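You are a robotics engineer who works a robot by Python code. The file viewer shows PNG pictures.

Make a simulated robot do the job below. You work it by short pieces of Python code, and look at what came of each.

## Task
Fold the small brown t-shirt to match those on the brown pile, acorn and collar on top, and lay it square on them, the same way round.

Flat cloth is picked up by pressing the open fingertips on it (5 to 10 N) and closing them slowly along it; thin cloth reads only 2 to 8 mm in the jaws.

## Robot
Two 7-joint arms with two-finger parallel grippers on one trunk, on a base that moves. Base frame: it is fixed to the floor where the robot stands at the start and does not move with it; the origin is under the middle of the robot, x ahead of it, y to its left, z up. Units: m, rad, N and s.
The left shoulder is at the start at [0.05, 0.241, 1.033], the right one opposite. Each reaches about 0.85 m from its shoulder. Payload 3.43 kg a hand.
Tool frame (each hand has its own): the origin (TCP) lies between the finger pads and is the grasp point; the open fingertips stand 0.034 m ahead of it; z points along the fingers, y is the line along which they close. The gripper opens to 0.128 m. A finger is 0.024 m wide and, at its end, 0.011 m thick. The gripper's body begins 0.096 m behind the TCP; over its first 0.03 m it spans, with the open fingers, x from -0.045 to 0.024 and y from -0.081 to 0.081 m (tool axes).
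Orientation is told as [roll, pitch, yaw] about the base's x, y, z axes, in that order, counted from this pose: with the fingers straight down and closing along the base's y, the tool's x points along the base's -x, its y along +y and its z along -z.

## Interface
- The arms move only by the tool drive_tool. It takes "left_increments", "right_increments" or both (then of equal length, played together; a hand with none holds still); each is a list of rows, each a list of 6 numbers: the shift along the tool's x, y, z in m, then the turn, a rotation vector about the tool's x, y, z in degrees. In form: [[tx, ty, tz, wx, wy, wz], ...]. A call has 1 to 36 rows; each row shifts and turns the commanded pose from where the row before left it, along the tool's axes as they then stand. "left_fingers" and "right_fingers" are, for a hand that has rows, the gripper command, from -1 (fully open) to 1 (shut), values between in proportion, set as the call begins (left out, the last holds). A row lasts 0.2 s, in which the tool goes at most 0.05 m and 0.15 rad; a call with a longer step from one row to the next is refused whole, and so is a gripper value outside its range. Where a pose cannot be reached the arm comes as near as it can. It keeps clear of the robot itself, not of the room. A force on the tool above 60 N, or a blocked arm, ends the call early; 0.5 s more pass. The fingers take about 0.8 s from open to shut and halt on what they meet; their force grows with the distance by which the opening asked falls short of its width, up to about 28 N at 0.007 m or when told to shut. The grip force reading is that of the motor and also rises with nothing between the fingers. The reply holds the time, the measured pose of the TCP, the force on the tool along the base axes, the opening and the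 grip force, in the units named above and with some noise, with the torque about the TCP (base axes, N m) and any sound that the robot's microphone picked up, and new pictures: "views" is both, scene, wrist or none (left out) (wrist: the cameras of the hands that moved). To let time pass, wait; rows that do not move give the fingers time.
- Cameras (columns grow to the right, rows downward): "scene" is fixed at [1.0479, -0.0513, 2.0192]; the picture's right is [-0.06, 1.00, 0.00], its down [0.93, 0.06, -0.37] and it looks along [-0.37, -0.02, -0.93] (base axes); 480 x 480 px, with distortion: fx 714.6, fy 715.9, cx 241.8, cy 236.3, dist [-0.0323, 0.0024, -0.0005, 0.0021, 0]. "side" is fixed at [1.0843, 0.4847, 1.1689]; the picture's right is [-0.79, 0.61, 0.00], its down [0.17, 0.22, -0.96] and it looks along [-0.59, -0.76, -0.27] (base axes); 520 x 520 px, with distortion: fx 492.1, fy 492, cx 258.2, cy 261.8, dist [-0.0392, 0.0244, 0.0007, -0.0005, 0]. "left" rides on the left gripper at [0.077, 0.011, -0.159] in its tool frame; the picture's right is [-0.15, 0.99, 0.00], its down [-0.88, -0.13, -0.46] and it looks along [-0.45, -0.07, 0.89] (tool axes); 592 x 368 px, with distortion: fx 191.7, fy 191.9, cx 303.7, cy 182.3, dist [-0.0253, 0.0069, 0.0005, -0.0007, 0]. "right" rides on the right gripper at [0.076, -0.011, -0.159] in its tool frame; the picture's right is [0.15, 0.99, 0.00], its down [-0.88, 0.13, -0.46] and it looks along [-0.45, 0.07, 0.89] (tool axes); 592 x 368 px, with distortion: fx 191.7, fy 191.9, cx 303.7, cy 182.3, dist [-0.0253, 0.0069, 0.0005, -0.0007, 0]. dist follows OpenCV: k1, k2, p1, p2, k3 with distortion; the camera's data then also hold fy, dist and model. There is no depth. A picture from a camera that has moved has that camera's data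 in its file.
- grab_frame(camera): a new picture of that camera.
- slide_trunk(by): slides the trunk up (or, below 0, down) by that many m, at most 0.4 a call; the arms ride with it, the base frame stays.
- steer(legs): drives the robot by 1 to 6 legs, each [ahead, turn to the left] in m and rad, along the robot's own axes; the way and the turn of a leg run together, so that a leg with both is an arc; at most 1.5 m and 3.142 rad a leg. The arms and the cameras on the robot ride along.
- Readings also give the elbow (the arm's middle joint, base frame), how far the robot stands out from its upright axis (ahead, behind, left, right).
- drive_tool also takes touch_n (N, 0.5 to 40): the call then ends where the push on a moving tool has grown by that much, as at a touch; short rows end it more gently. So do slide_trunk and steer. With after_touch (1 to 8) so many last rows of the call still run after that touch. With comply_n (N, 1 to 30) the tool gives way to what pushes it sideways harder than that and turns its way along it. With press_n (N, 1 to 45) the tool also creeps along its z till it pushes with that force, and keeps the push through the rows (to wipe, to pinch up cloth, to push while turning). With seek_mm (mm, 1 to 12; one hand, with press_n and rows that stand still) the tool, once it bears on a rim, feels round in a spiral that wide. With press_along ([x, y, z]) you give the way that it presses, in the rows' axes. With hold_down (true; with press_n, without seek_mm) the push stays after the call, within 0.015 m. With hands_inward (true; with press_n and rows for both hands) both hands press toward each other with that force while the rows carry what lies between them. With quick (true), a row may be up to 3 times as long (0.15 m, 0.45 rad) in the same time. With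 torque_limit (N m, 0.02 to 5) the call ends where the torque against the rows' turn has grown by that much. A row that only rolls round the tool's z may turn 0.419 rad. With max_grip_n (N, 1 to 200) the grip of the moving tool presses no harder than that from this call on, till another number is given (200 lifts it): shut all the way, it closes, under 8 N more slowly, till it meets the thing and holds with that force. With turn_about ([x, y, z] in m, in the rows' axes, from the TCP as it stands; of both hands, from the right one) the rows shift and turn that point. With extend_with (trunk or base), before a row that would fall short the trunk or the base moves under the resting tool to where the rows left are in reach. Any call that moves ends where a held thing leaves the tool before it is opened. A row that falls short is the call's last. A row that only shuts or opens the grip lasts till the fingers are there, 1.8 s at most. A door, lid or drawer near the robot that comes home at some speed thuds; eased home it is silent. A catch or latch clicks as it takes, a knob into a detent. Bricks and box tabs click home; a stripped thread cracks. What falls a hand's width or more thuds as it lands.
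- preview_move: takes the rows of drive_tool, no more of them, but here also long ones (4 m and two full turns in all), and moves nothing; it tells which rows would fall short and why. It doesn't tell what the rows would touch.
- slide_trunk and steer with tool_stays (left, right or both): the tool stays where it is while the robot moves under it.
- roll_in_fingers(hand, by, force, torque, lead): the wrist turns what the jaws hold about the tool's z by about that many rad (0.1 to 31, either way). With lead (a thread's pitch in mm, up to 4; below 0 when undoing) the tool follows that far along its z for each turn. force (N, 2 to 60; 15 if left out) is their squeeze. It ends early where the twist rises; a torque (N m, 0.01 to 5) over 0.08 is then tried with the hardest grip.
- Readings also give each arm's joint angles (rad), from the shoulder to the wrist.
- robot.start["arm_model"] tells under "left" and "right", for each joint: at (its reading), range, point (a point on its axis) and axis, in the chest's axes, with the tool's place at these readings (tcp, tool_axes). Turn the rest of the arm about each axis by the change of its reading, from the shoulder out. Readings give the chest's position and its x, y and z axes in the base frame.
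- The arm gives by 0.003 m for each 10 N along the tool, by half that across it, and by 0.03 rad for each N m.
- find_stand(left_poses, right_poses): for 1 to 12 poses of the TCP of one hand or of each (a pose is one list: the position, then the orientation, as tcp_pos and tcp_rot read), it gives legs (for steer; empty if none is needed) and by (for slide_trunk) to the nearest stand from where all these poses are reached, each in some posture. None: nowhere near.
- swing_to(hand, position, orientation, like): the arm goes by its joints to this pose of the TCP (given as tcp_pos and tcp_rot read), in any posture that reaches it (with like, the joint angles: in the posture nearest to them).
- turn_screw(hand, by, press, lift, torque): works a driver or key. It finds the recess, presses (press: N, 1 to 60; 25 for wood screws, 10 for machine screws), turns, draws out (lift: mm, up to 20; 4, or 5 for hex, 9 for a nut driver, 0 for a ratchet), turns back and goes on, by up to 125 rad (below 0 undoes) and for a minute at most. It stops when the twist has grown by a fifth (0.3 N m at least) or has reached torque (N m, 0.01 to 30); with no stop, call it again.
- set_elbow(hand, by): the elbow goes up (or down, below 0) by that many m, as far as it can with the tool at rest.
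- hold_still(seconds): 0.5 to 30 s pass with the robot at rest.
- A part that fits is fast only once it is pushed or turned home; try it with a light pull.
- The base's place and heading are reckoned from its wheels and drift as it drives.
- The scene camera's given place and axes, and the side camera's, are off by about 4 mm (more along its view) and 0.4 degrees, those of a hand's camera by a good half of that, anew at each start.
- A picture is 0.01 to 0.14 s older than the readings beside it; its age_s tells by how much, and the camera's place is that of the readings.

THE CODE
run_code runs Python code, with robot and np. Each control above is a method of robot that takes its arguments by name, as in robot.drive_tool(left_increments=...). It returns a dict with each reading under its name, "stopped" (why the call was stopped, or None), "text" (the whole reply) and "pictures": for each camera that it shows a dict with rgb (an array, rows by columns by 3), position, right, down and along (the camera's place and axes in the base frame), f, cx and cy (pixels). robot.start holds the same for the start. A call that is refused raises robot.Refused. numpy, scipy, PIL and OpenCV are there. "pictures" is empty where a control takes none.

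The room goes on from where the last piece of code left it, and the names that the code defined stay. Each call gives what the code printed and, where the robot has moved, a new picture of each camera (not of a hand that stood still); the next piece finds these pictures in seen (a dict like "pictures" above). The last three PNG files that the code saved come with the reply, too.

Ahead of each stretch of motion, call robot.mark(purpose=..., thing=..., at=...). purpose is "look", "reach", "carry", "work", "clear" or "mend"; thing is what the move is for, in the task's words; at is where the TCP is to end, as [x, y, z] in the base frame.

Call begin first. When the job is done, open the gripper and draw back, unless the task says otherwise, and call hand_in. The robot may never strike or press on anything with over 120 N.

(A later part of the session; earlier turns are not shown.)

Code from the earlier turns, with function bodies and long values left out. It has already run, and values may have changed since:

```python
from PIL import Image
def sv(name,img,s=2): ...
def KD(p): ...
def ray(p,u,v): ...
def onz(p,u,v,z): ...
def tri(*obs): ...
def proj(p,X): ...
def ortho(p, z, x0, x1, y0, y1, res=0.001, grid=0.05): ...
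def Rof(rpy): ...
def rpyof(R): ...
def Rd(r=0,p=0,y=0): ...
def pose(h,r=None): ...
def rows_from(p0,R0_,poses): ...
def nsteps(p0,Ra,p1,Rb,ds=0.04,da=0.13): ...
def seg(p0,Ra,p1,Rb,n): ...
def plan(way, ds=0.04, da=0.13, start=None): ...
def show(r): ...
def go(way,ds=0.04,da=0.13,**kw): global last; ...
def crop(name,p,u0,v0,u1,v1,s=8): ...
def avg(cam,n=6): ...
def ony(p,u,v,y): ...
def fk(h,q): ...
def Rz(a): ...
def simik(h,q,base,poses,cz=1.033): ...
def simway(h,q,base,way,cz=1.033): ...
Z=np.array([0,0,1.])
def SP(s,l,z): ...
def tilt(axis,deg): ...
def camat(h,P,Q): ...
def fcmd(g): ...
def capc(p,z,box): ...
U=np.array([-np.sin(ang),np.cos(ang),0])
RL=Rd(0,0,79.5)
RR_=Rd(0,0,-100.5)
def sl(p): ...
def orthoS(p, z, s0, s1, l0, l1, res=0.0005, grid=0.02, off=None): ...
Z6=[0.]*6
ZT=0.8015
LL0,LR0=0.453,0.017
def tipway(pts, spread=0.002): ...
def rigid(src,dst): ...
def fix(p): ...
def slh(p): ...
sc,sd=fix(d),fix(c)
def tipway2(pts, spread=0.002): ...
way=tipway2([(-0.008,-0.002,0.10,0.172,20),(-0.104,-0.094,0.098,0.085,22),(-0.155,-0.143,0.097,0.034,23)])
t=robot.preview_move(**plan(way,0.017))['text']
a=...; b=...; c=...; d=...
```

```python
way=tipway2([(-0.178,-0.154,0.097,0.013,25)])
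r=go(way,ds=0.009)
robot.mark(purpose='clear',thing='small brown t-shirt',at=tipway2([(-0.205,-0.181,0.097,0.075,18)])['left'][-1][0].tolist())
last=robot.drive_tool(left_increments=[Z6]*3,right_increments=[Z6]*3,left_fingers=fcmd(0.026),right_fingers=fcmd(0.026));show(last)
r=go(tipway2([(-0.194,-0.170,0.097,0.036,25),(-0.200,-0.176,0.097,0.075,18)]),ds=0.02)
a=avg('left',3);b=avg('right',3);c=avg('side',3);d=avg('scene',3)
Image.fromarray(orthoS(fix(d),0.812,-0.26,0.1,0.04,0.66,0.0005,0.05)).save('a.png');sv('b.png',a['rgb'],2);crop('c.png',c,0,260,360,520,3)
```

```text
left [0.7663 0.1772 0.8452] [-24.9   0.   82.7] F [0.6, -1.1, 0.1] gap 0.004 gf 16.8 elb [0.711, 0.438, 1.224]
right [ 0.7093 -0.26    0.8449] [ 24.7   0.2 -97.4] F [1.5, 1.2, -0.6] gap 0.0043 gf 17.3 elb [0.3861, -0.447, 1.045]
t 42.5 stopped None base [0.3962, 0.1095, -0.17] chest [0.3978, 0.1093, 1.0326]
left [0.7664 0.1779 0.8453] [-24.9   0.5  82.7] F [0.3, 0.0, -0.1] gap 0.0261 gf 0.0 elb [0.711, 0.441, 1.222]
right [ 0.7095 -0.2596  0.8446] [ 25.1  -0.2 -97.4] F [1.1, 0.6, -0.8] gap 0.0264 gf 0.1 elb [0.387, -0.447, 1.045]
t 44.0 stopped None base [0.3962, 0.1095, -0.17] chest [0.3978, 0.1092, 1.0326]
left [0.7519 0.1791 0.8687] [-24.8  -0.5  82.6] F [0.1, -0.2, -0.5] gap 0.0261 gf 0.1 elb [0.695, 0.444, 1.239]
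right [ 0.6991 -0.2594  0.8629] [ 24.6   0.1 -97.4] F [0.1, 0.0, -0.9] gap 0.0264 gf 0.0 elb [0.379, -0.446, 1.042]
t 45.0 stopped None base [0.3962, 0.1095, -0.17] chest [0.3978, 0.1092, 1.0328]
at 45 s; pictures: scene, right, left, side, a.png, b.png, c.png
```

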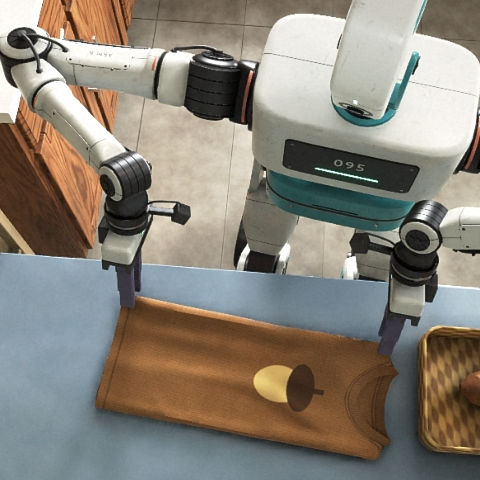

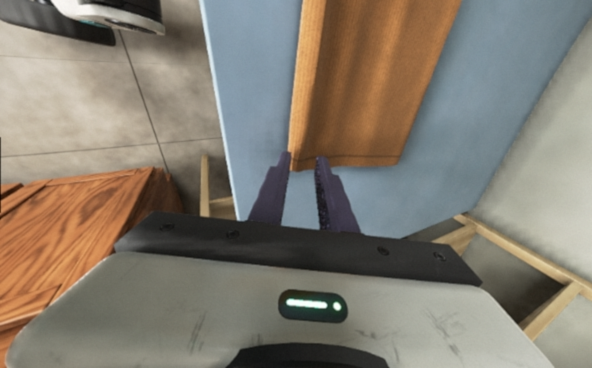

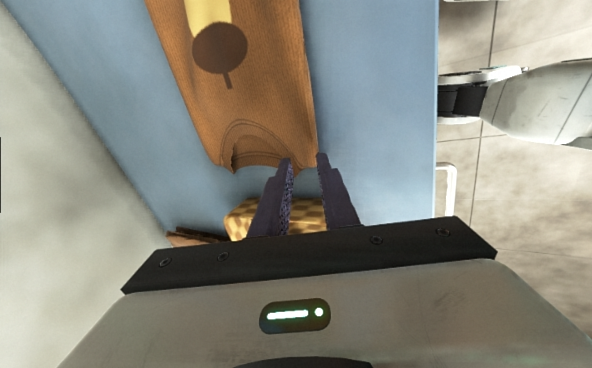

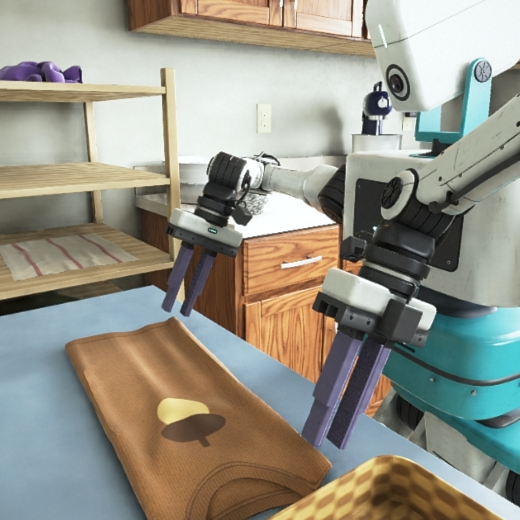

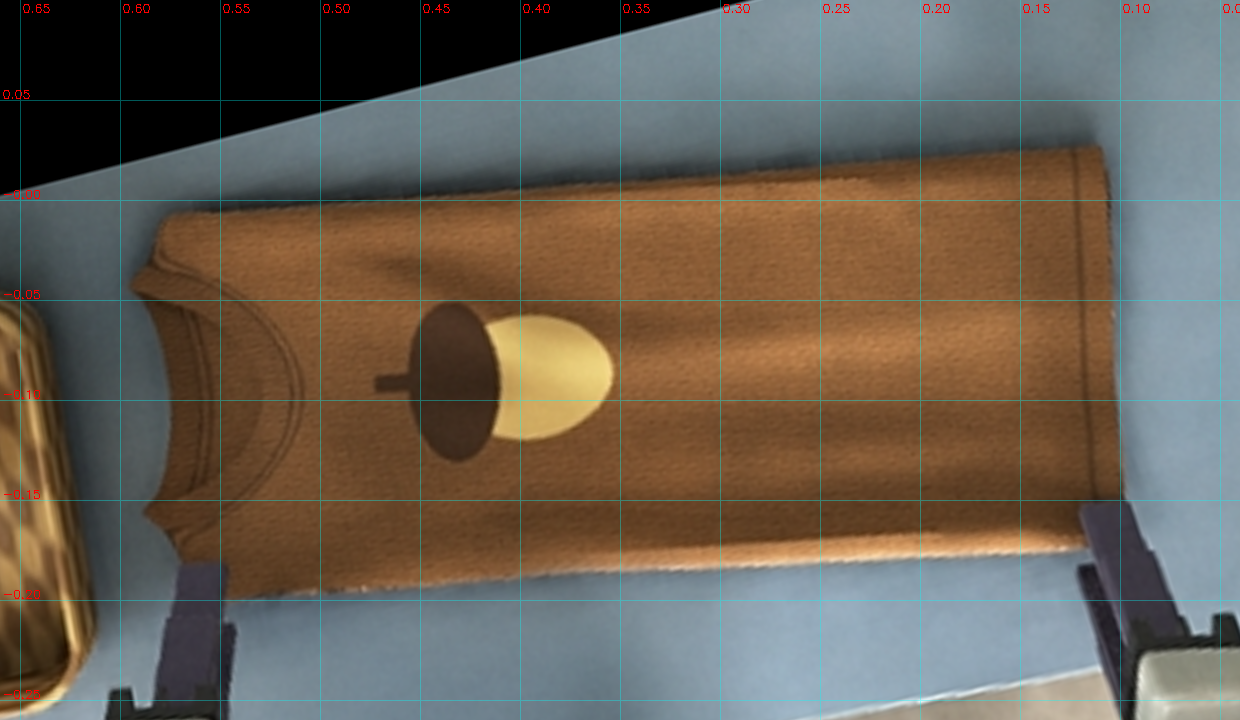

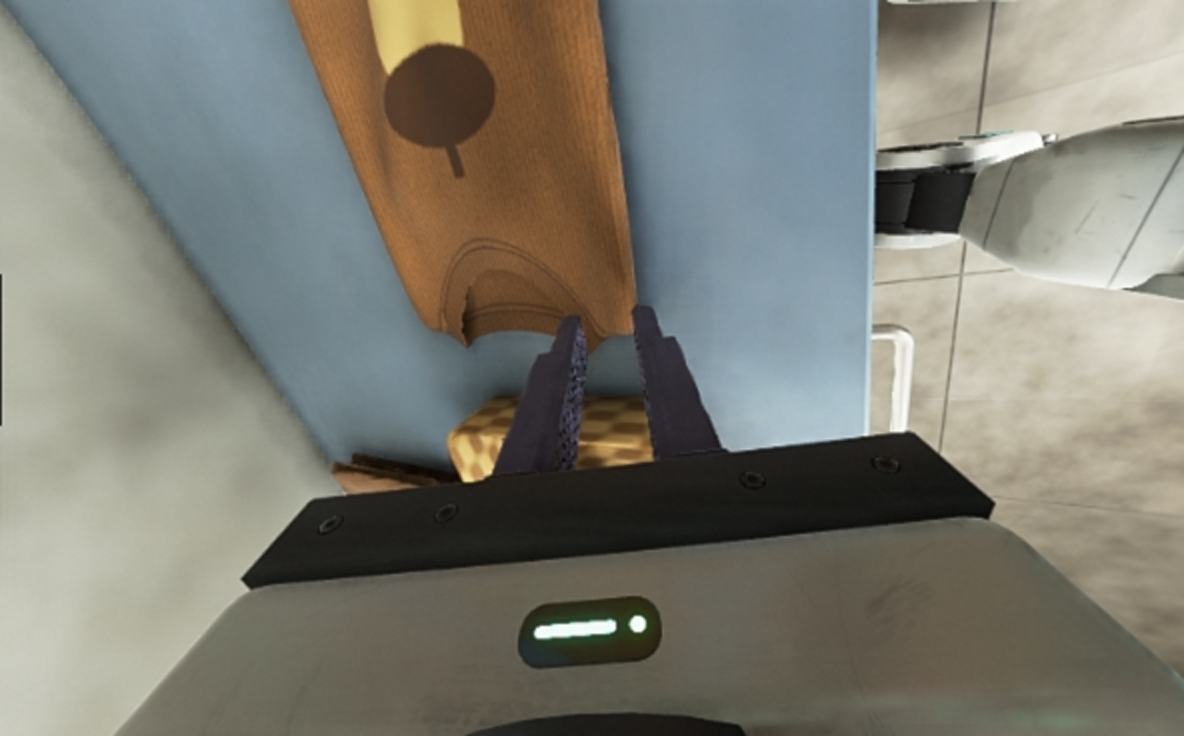

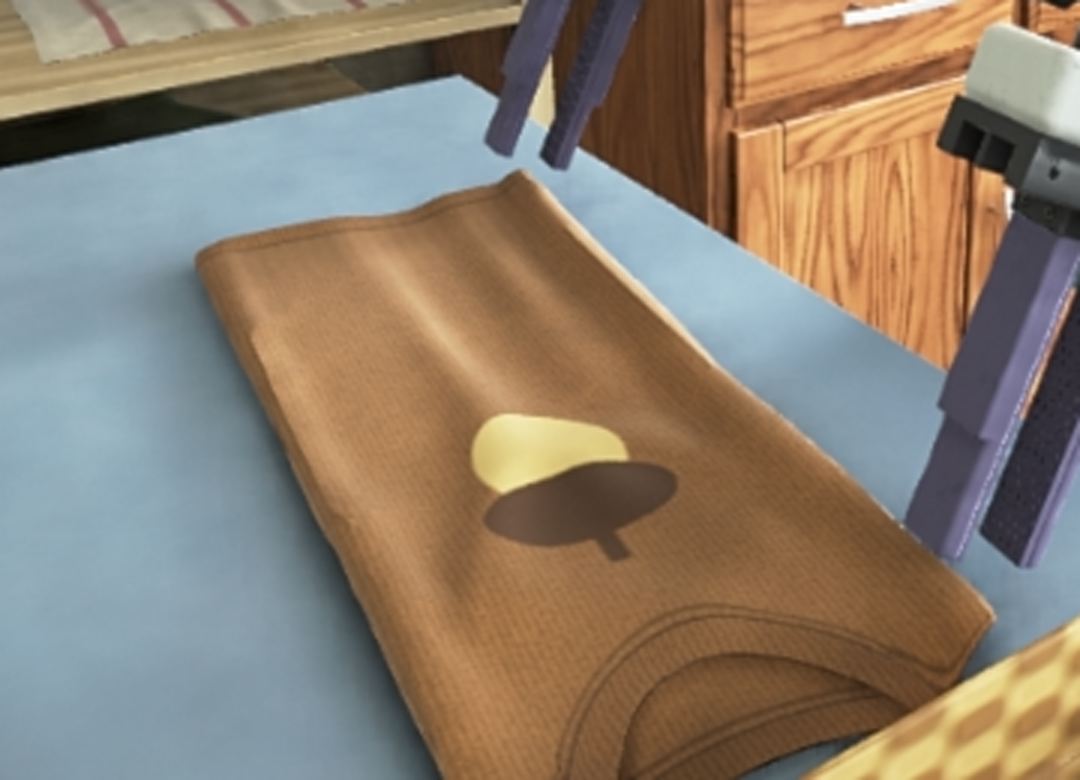

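```python
print(last['text'])
S2=fix(avg('scene'));D2=fix(avg('side'));L6=avg('left');R6=avg('right')
Image.fromarray(orthoS(L6,0.812,-0.26,0.1,0.25,0.66,0.0005,0.05)).save('a.png')
Image.fromarray(orthoS(R6,0.812,-0.26,0.1,0.04,0.45,0.0005,0.05)).save('b.png')
crop('c.png',R6,240,60,460,220,5)
```

```text
t: 45.0
left_tcp_pos: [0.7519, 0.1791, 0.8687]
left_tcp_rot: [-0.433, -0.009, 1.442]
left_force: [0.1, -0.2, -0.5]
left_moment: [-0.05, -0.18, -0.04]
left_finger_gap: 0.0261
left_gripper_force: 0.1
left_joint angles: [2.442, 0.517, -2.122, 2.506, -1.583, 1.101, 0.344]
left_elbow: [0.695, 0.444, 1.239]
right_tcp_pos: [0.6991, -0.2594, 0.8629]
right_tcp_rot: [0.429, 0.002, -1.7]
right_force: [0.1, 0.0, -0.9]
right_moment: [0.01, -0.12, 0.03]
right_finger_gap: 0.0264
right_gripper_force: 0.0
right_joint angles: [2.346, 1.55, -2.14, 2.508, -1.737, 1.419, -0.639]
right_elbow: [0.379, -0.446, 1.042]
right hand out of reach, approached as far as the arm can: row 2 (row 2: joint 4 at its end (1 is at the shoulder); short by 0.008 m and 0.0 rad)
left joints allow a turn about the tool's z of: [3.316, -2.618]
right joints allow a turn about the tool's z of: [3.491, -2.269]
trunk travel left (down, up): [-0.205, 0.197]
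robot x, y, heading: [0.3962, 0.1095, -0.17]
stands out: [0.4, 0.28, 0.45, 0.61]
chest position: [0.3978, 0.1092, 1.0328]
chest axes: [[0.986, -0.1665, 0.0001], [0.1665, 0.986, 0.0001], [-0.0001, -0.0001, 1.0]]
at 45 s; pictures: a.png, b.png, c.png
```

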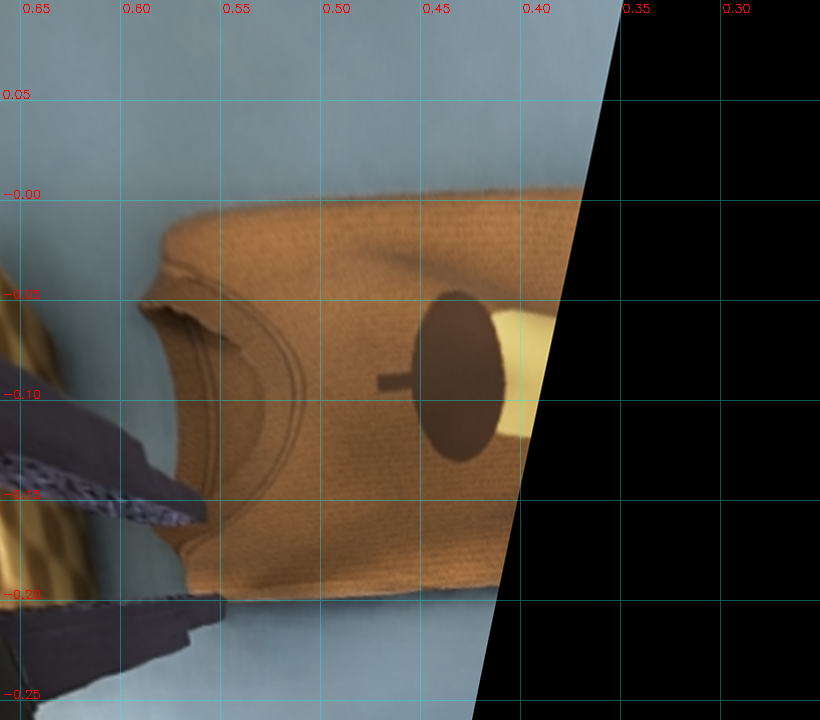

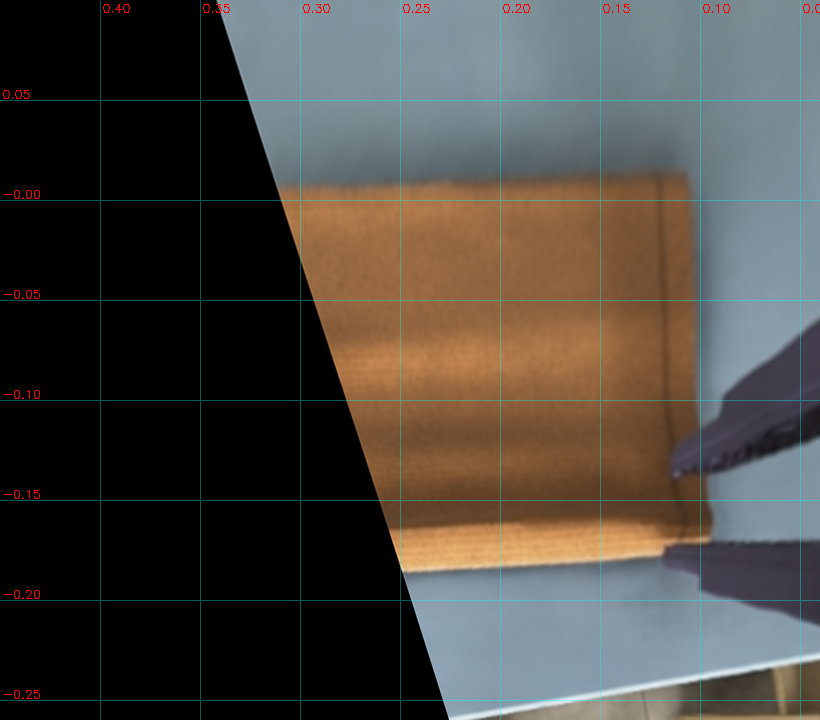

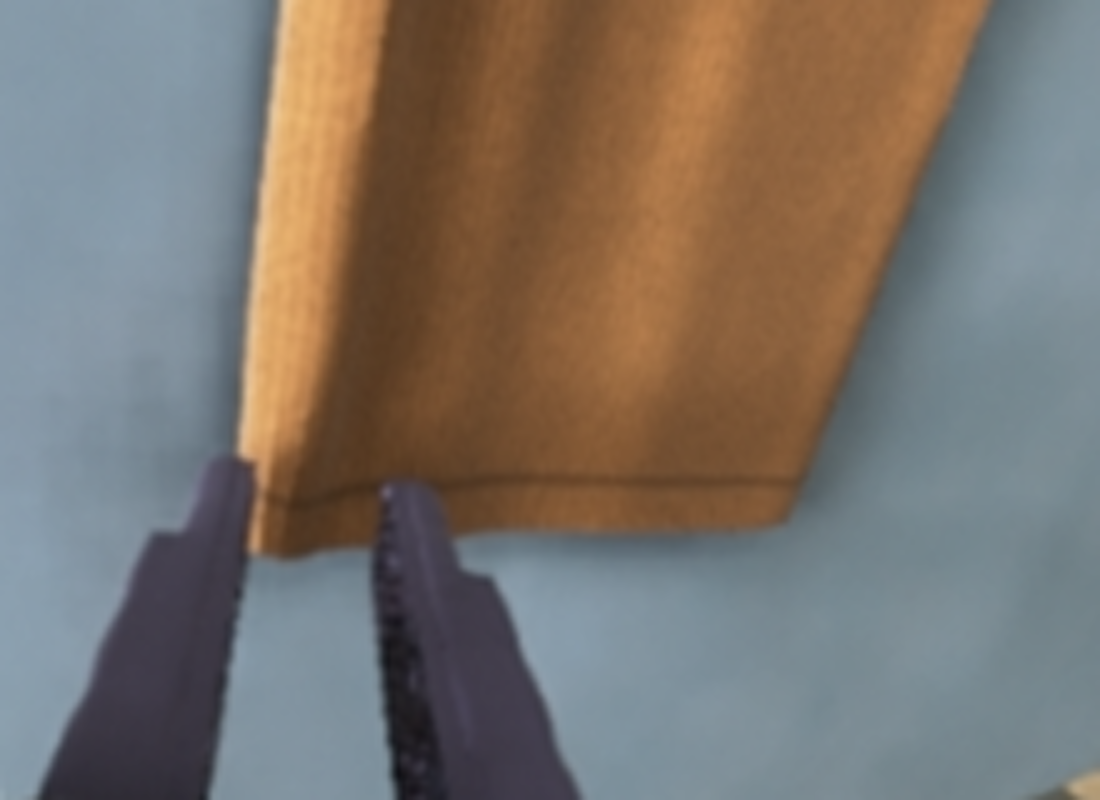

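```python
a2=np.radians(-7.0);V2=np.array([np.cos(a2),np.sin(a2),0]);U2=np.array([-np.sin(a2),np.cos(a2),0])
C2=SP(-0.0885,0.338,0)
LEAN_L,LEAN_R=3.,10.
QL=tilt(U2,LEAN_L)@Rd(0,0,173);QR=tilt(U2,-LEAN_R)@Rd(0,0,173)
dL,dR=0.077,-0.074
def tp(P,Q):return (np.array(P)-0.034*Q[:,2],Q)
def pinchpose(h):return {'left':tp(C2+dL*V2+(ZT+h)*Z,QL),'right':tp(C2+dR*V2+(ZT+h)*Z,QR)}
pp=pinchpose(0.065);print(pp['left'][0],pp['right'][0],QL[:,2],QR[:,2])
way={'left':[tp(SP(-0.165,0.53,ZT+0.085),tilt(U,-15)@Rd(0,0,95)),pp['left']],
     'right':[tp(SP(-0.150,0.135,ZT+0.085),tilt(U,-15)@Rd(0,0,-110)),pp['right']]}
pl=plan(way);print(len(pl['left_increments']));print(robot.preview_move(**pl)['text'])
p0=pinchpose(0.004);way2={h:way[h]+[p0[h]] for h in way};print(robot.preview_move(**plan(way2))['text'])
base=(0.3978,0.1092,-0.1675)
for h in way2: simway(h,last[h+'_joint angles'],base,way2[h])
for n,a_,b_ in[('basket corner near-right',(426,332),None)]:
    print(tri((S2,430,329),(D2,385,457)))
```

```text
[ 0.90776976 -0.06113279  0.9004534 ] [ 0.7502691  -0.04179414  0.89998346] [-0.05194585  0.00637815 -0.99862953] [ 0.17235383 -0.02116239 -0.98480775]
14
every row is in reach
every row is in reach
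l [0.78 0.15 0.92] err 0.000 q [ 2.44  0.54 -2.04  2.2  -1.2   1.18  0.15] elb [0.69 0.45 1.24] min y 0.45
l [ 0.91 -0.06  0.9 ] err 0.000 q [ 1.95 -0.36 -2.15  0.53 -0.75  1.59  0.82] elb [0.73 0.17 1.13] min y 0.17
l [ 0.91 -0.06  0.84] err 0.000 q [ 1.87 -0.33 -2.19  0.64 -0.78  1.45  0.86] elb [0.74 0.18 1.11] min y 0.18
r [ 0.72 -0.24  0.92] err 0.000 q [ 2.41  1.23 -2.05  2.27 -1.39  1.5  -0.4 ] elb [ 0.45 -0.43  1.12] min y -0.45
r [ 0.75 -0.04  0.9 ] err 0.000 q [ 2.32  0.49 -2.    2.12 -1.19  1.21  1.4 ] elb [ 0.59 -0.3   1.22] min y -0.43
r [ 0.75 -0.04  0.84] err 0.000 q [ 2.23  0.45 -2.1   2.17 -1.35  1.08  1.51] elb [ 0.62 -0.29  1.2 ] min y -0.30
(array([0.74453672, 0.24867308, 0.85229458]), [0.0057, 0.0057])
at 45 s; pictures: scene, side
```

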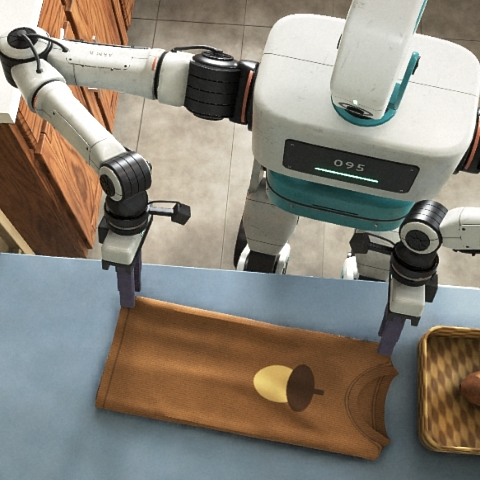

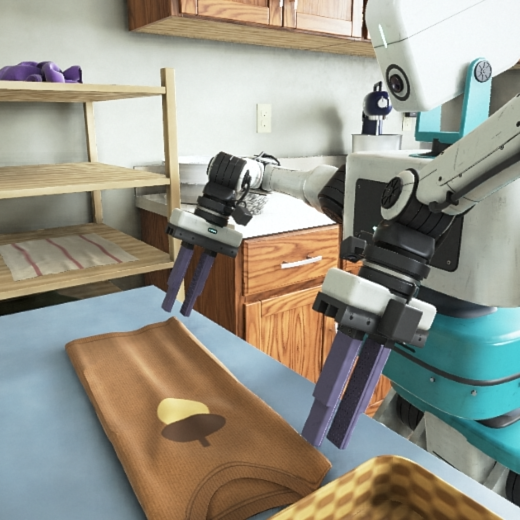

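```python
robot.mark(purpose='reach',thing='small brown t-shirt',at=p0['left'][0].tolist())
r=go(way,left_fingers=fcmd(0.058),right_fingers=fcmd(0.058));print(r['left_joint angles'],r['right_joint angles']);print([l for l in r['text'].split('\n') if 'reach' in l or 'short' in l])
L7=avg('left');R7=avg('right');c=avg('side',3)
Image.fromarray(np.vstack([orthoS(p,0.812,-0.24,0.06,0.05,0.65,0.0005,0.05) for p in(L7,R7)])).save('a.png')
sv('c.png',c['rgb'],2)
```

```text
left [ 0.9054 -0.0601  0.9015] [ 1.000e-01 -2.900e+00  1.731e+02] F [1.0, 0.3, 0.2] gap 0.0581 gf 0.0 elb [0.744, 0.183, 1.113]
right [ 0.7503 -0.0414  0.8997] [1.000e-01 1.000e+01 1.731e+02] F [-1.3, -0.6, -1.2] gap 0.0584 gf 0.0 elb [0.599, -0.305, 1.21]
t 49.0 stopped None base [0.3962, 0.1096, -0.17] chest [0.3978, 0.1093, 1.0327]
[1.868, -0.302, -1.838, 0.571, -1.082, 1.655, 0.897] [2.279, 0.504, -1.957, 2.117, -1.215, 1.246, 1.417]
[]
at 49 s; pictures: scene, right, left, side, a.png, c.png
```

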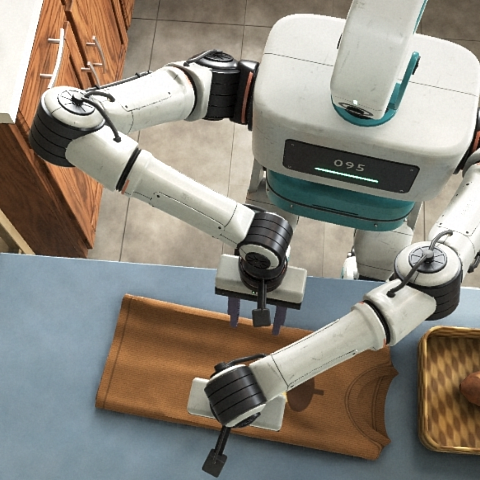

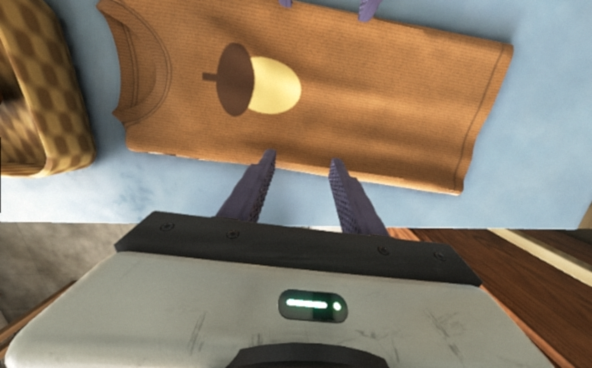

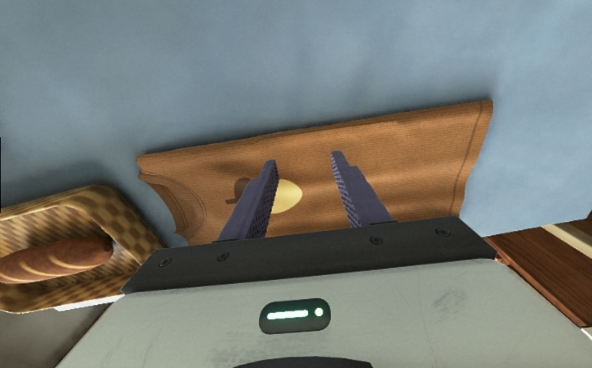

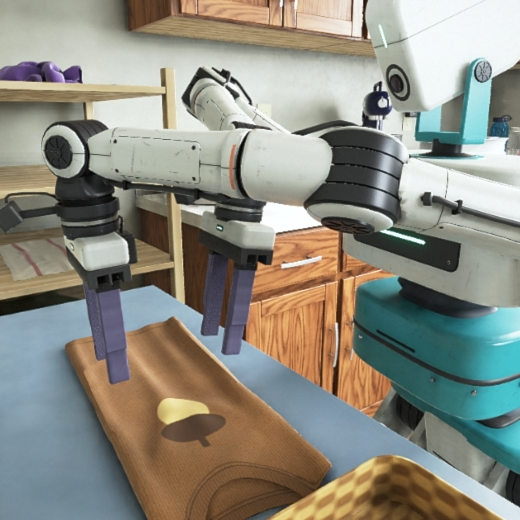

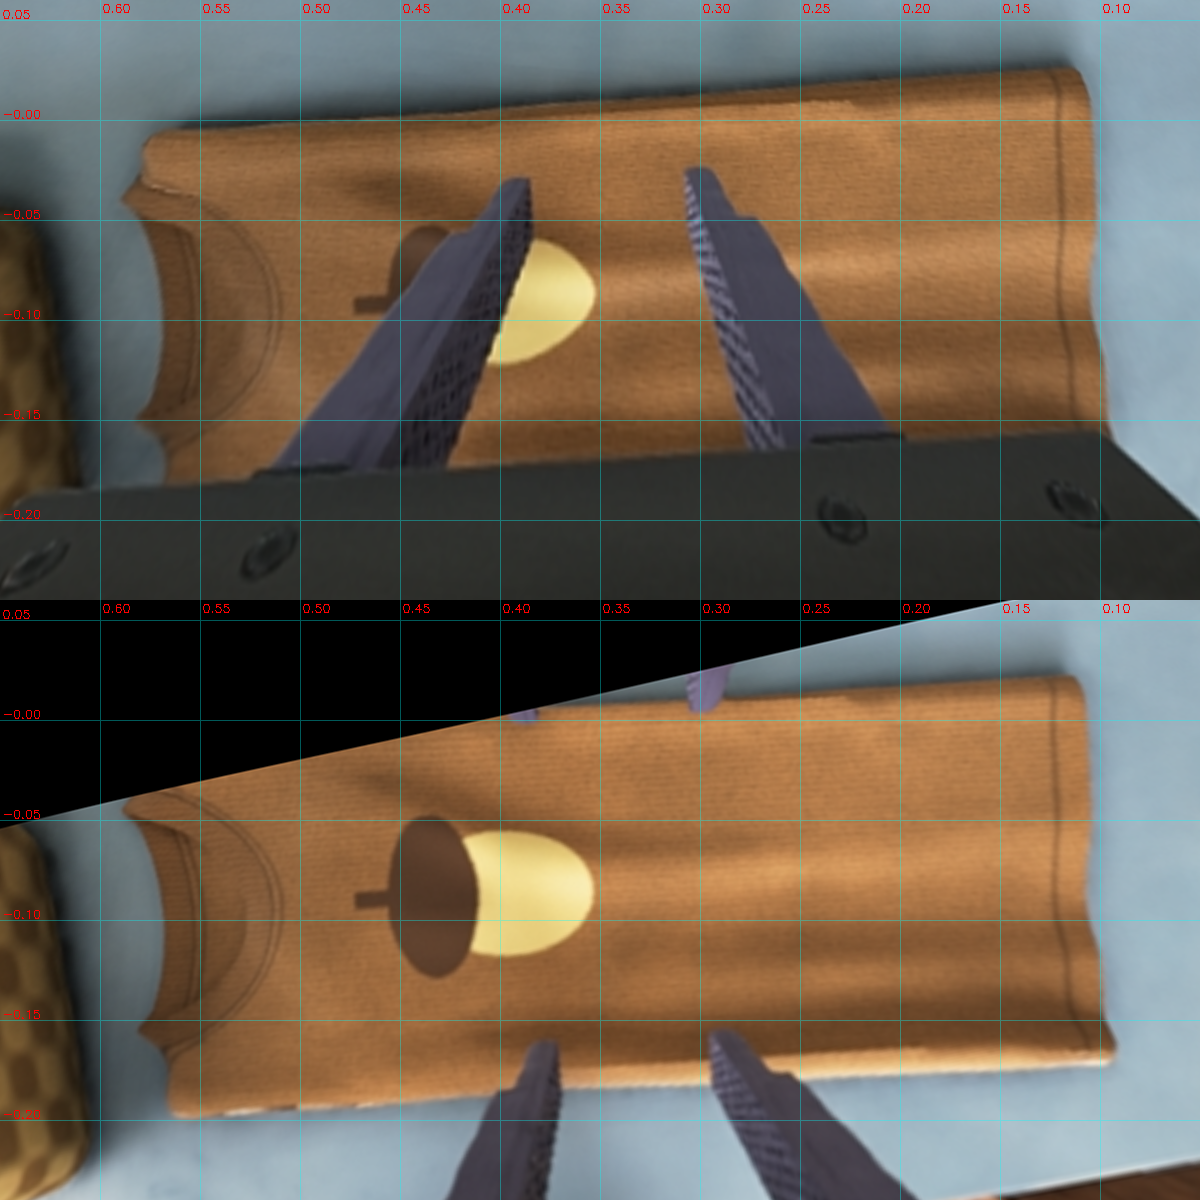

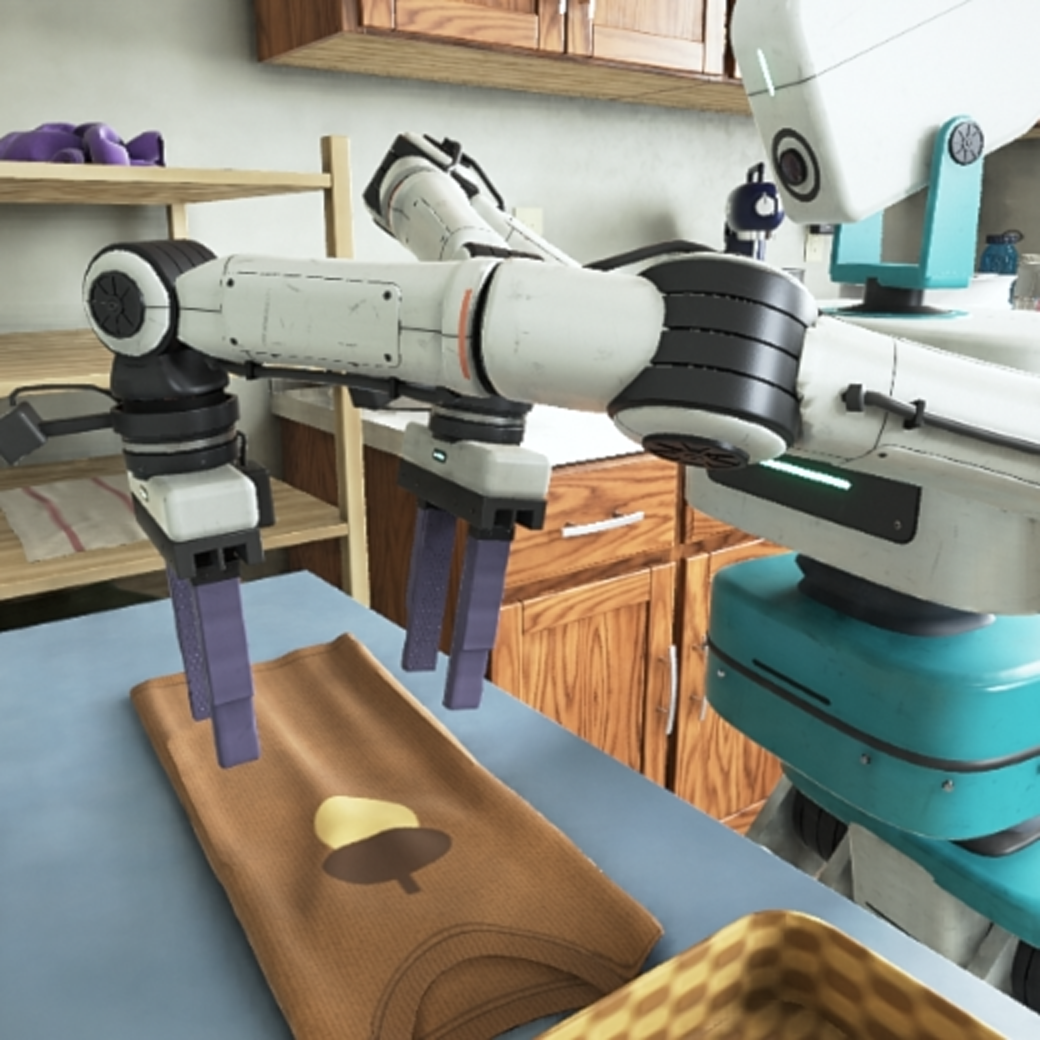

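```python
S3=fix(avg('scene',4));D3=fix(c)
crop('a.png',R7,330,130,490,220,7);crop('b.png',D3,110,295,300,440,6)
for n,obs in[('near hem',[(R7,462,192),(D3,173.5,317),(S3,124,294)]),('far hem',[(R7,513,45),(D3,66,345),(S3,96,407),(L7,492,99)]),('near shoulder',[(R7,129,151),(D3,331,466)]),('acorn bottom',[(R7,302,91),(L7,303,194),(D3,170,399)]),('stem',[(R7,202,76),(D3,206,446)])]:
    x,e=tri(*obs);print(n,slh(x),e)
```

```text
near hem [-0.1667  0.0991  0.0188] [0.0022, 0.0004, 0.0025]
far hem [0.0253 0.1101 0.0071] [0.0013, 0.001, 0.0021, 0.0013]
near shoulder [-0.1987  0.5618  0.01  ] [0.0016, 0.0016]
acorn bottom [-0.0841  0.3519  0.0111] [0.0014, 0.0041, 0.0032]
stem [-0.0896  0.4719  0.0114] [0.0013, 0.0013]
at 49 s; pictures: a.png, b.png
```

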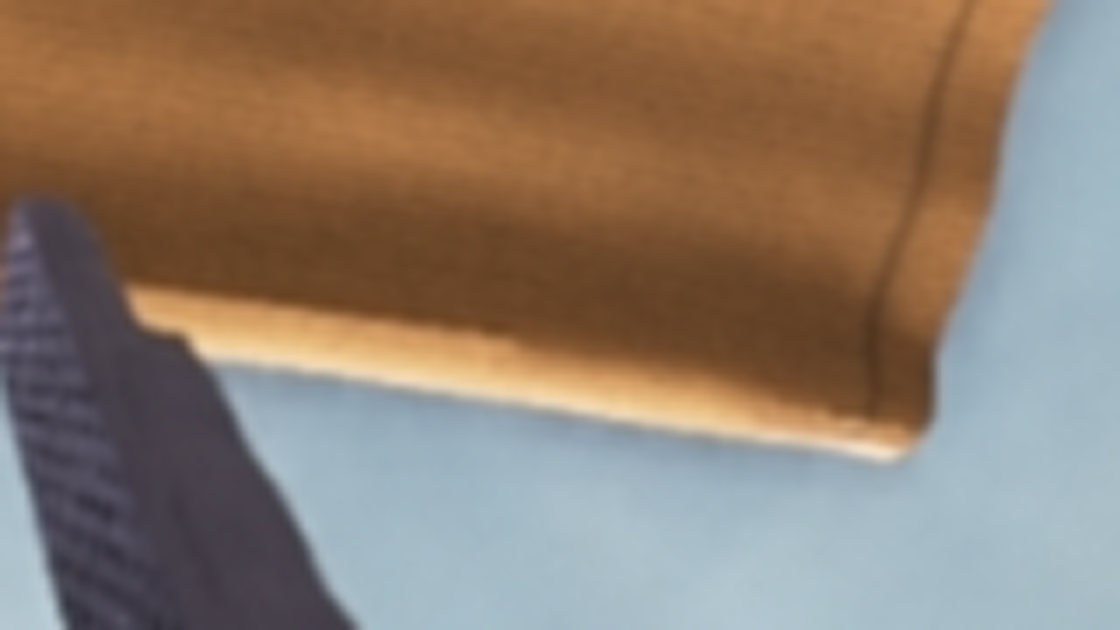

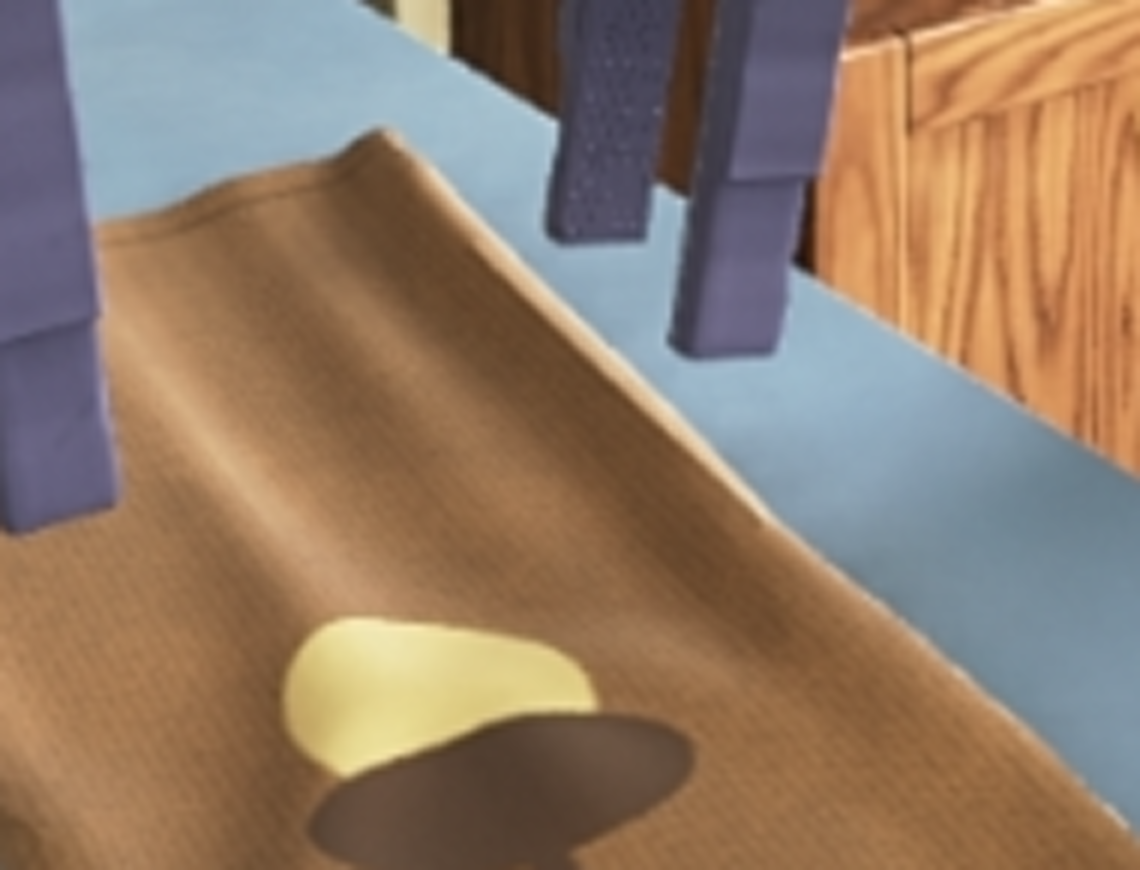

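```python
dL,dR=0.078,-0.073
p0=pinchpose(0.009)
r=go({h:[p0[h]] for h in p0},ds=0.02)
last=robot.drive_tool(left_increments=[Z6]*9,right_increments=[Z6]*9,press_n=8);show(last)
a=avg('left',2);b=avg('right',2)
crop('a.png',a,170,60,450,250,4);crop('b.png',b,170,30,450,220,4)
```

```text
left [ 0.91   -0.0612  0.8448] [ 1.000e-01 -2.800e+00  1.731e+02] F [0.7, 0.5, 0.9] gap 0.0581 gf 0.0 elb [0.753, 0.186, 1.086]
right [ 0.7512 -0.0411  0.8438] [  0.2  10.  173.1] F [0.7, -0.2, -0.7] gap 0.0584 gf 0.1 elb [0.62, -0.297, 1.193]
t 50.1 stopped None base [0.3962, 0.1095, -0.17] chest [0.3977, 0.1093, 1.033]
left [ 0.9095 -0.0613  0.8384] [  0.2  -2.5 173.1] F [1.3, 0.5, 7.8] gap 0.0581 gf 0.0 elb [0.754, 0.188, 1.083]
right [ 0.7524 -0.0415  0.8397] [  0.3  10.1 173. ] F [-1.4, 0.7, 7.7] gap 0.0581 gf 0.1 elb [0.622, -0.296, 1.191]
t 52.2 stopped None base [0.3962, 0.1095, -0.17] chest [0.3969, 0.1095, 1.0329]
at 52 s; pictures: scene, right, left, side, a.png, b.png
```

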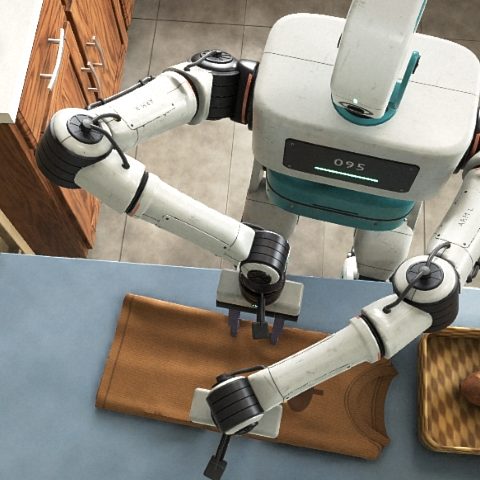

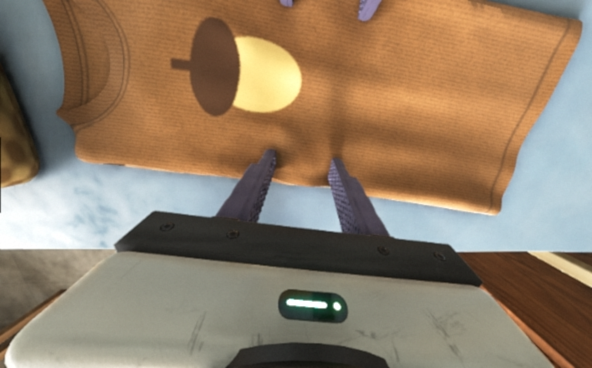

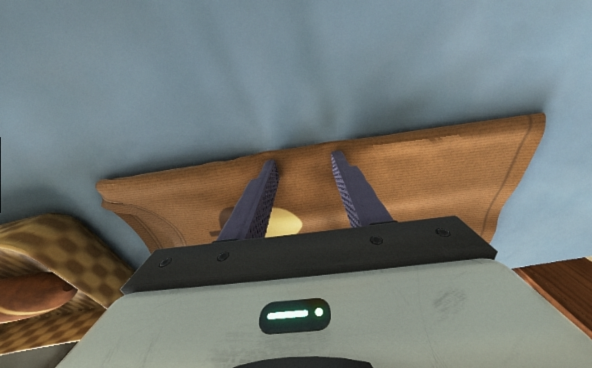

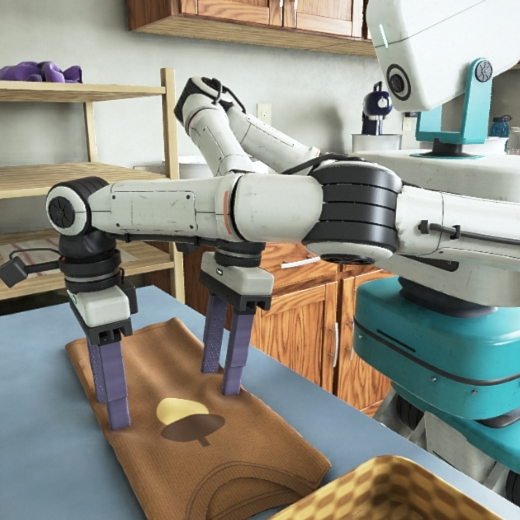

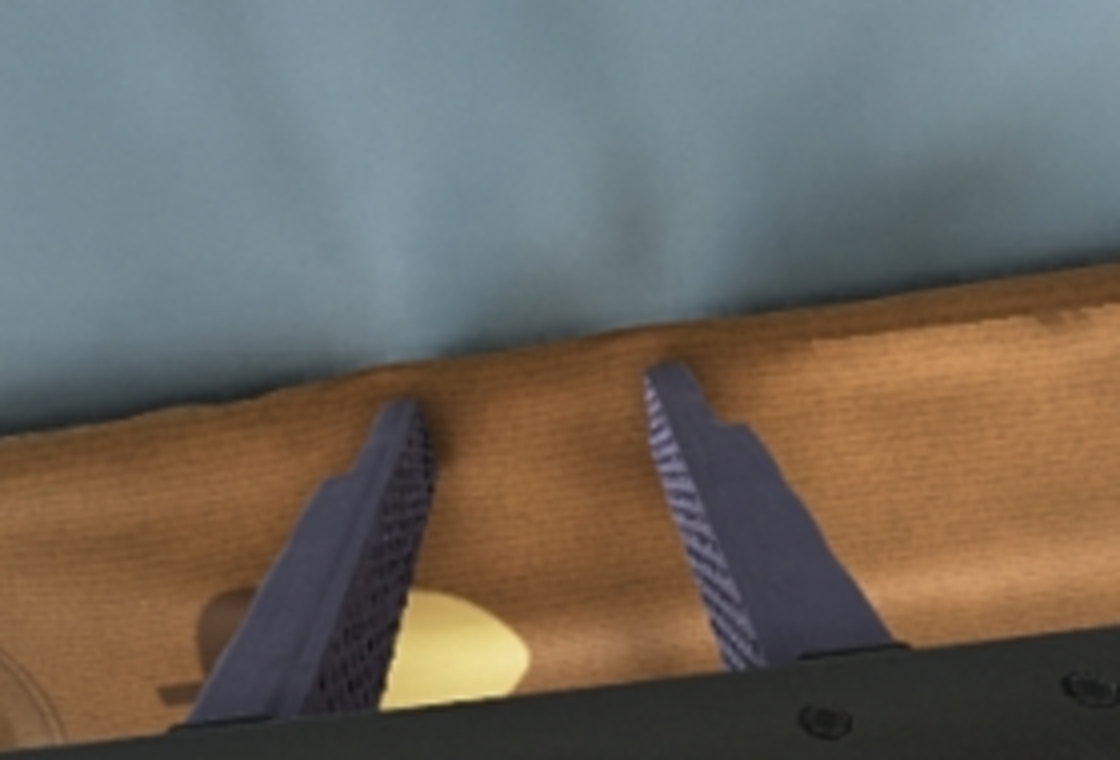

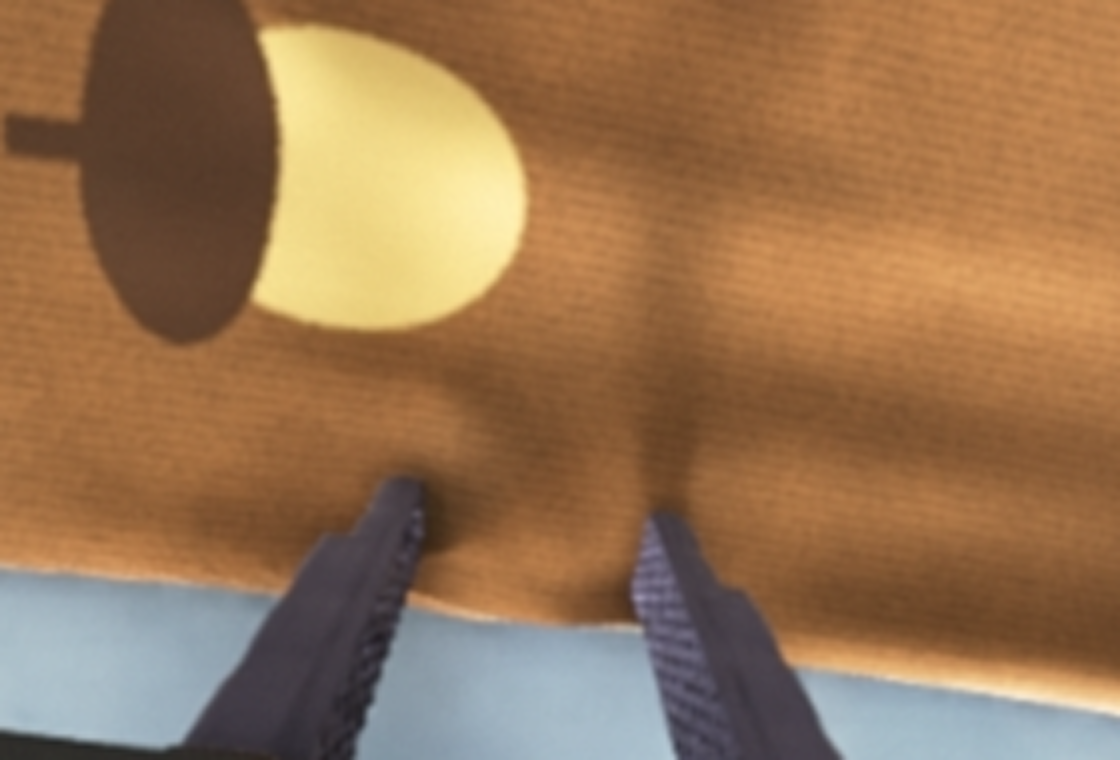

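```python
robot.mark(purpose='work',thing='small brown t-shirt',at=last['left_tcp_pos'])
last=robot.drive_tool(left_increments=[Z6]*7,right_increments=[Z6]*7,press_n=8,left_fingers=1,right_fingers=1,max_grip_n=20);show(last)
a=avg('left',2);b=avg('right',2);c=avg('side',2)
crop('a.png',a,170,60,450,250,4);crop('b.png',b,170,0,450,220,4);crop('c.png',c,40,300,340,520,4)
```

```text
left [ 0.9093 -0.0609  0.8386] [  0.3  -2.6 173. ] F [3.0, 0.8, 7.7] gap 0.0073 gf 16.0 elb [0.755, 0.189, 1.084]
right [ 0.7533 -0.0411  0.8399] [1.000e-01 1.030e+01 1.728e+02] F [0.0, -0.3, 8.5] gap 0.0083 gf 18.6 elb [0.622, -0.297, 1.19]
t 56.6 stopped None base [0.3962, 0.1095, -0.17] chest [0.397, 0.1095, 1.0329]
at 57 s; pictures: scene, right, left, side, a.png, b.png, c.png
```

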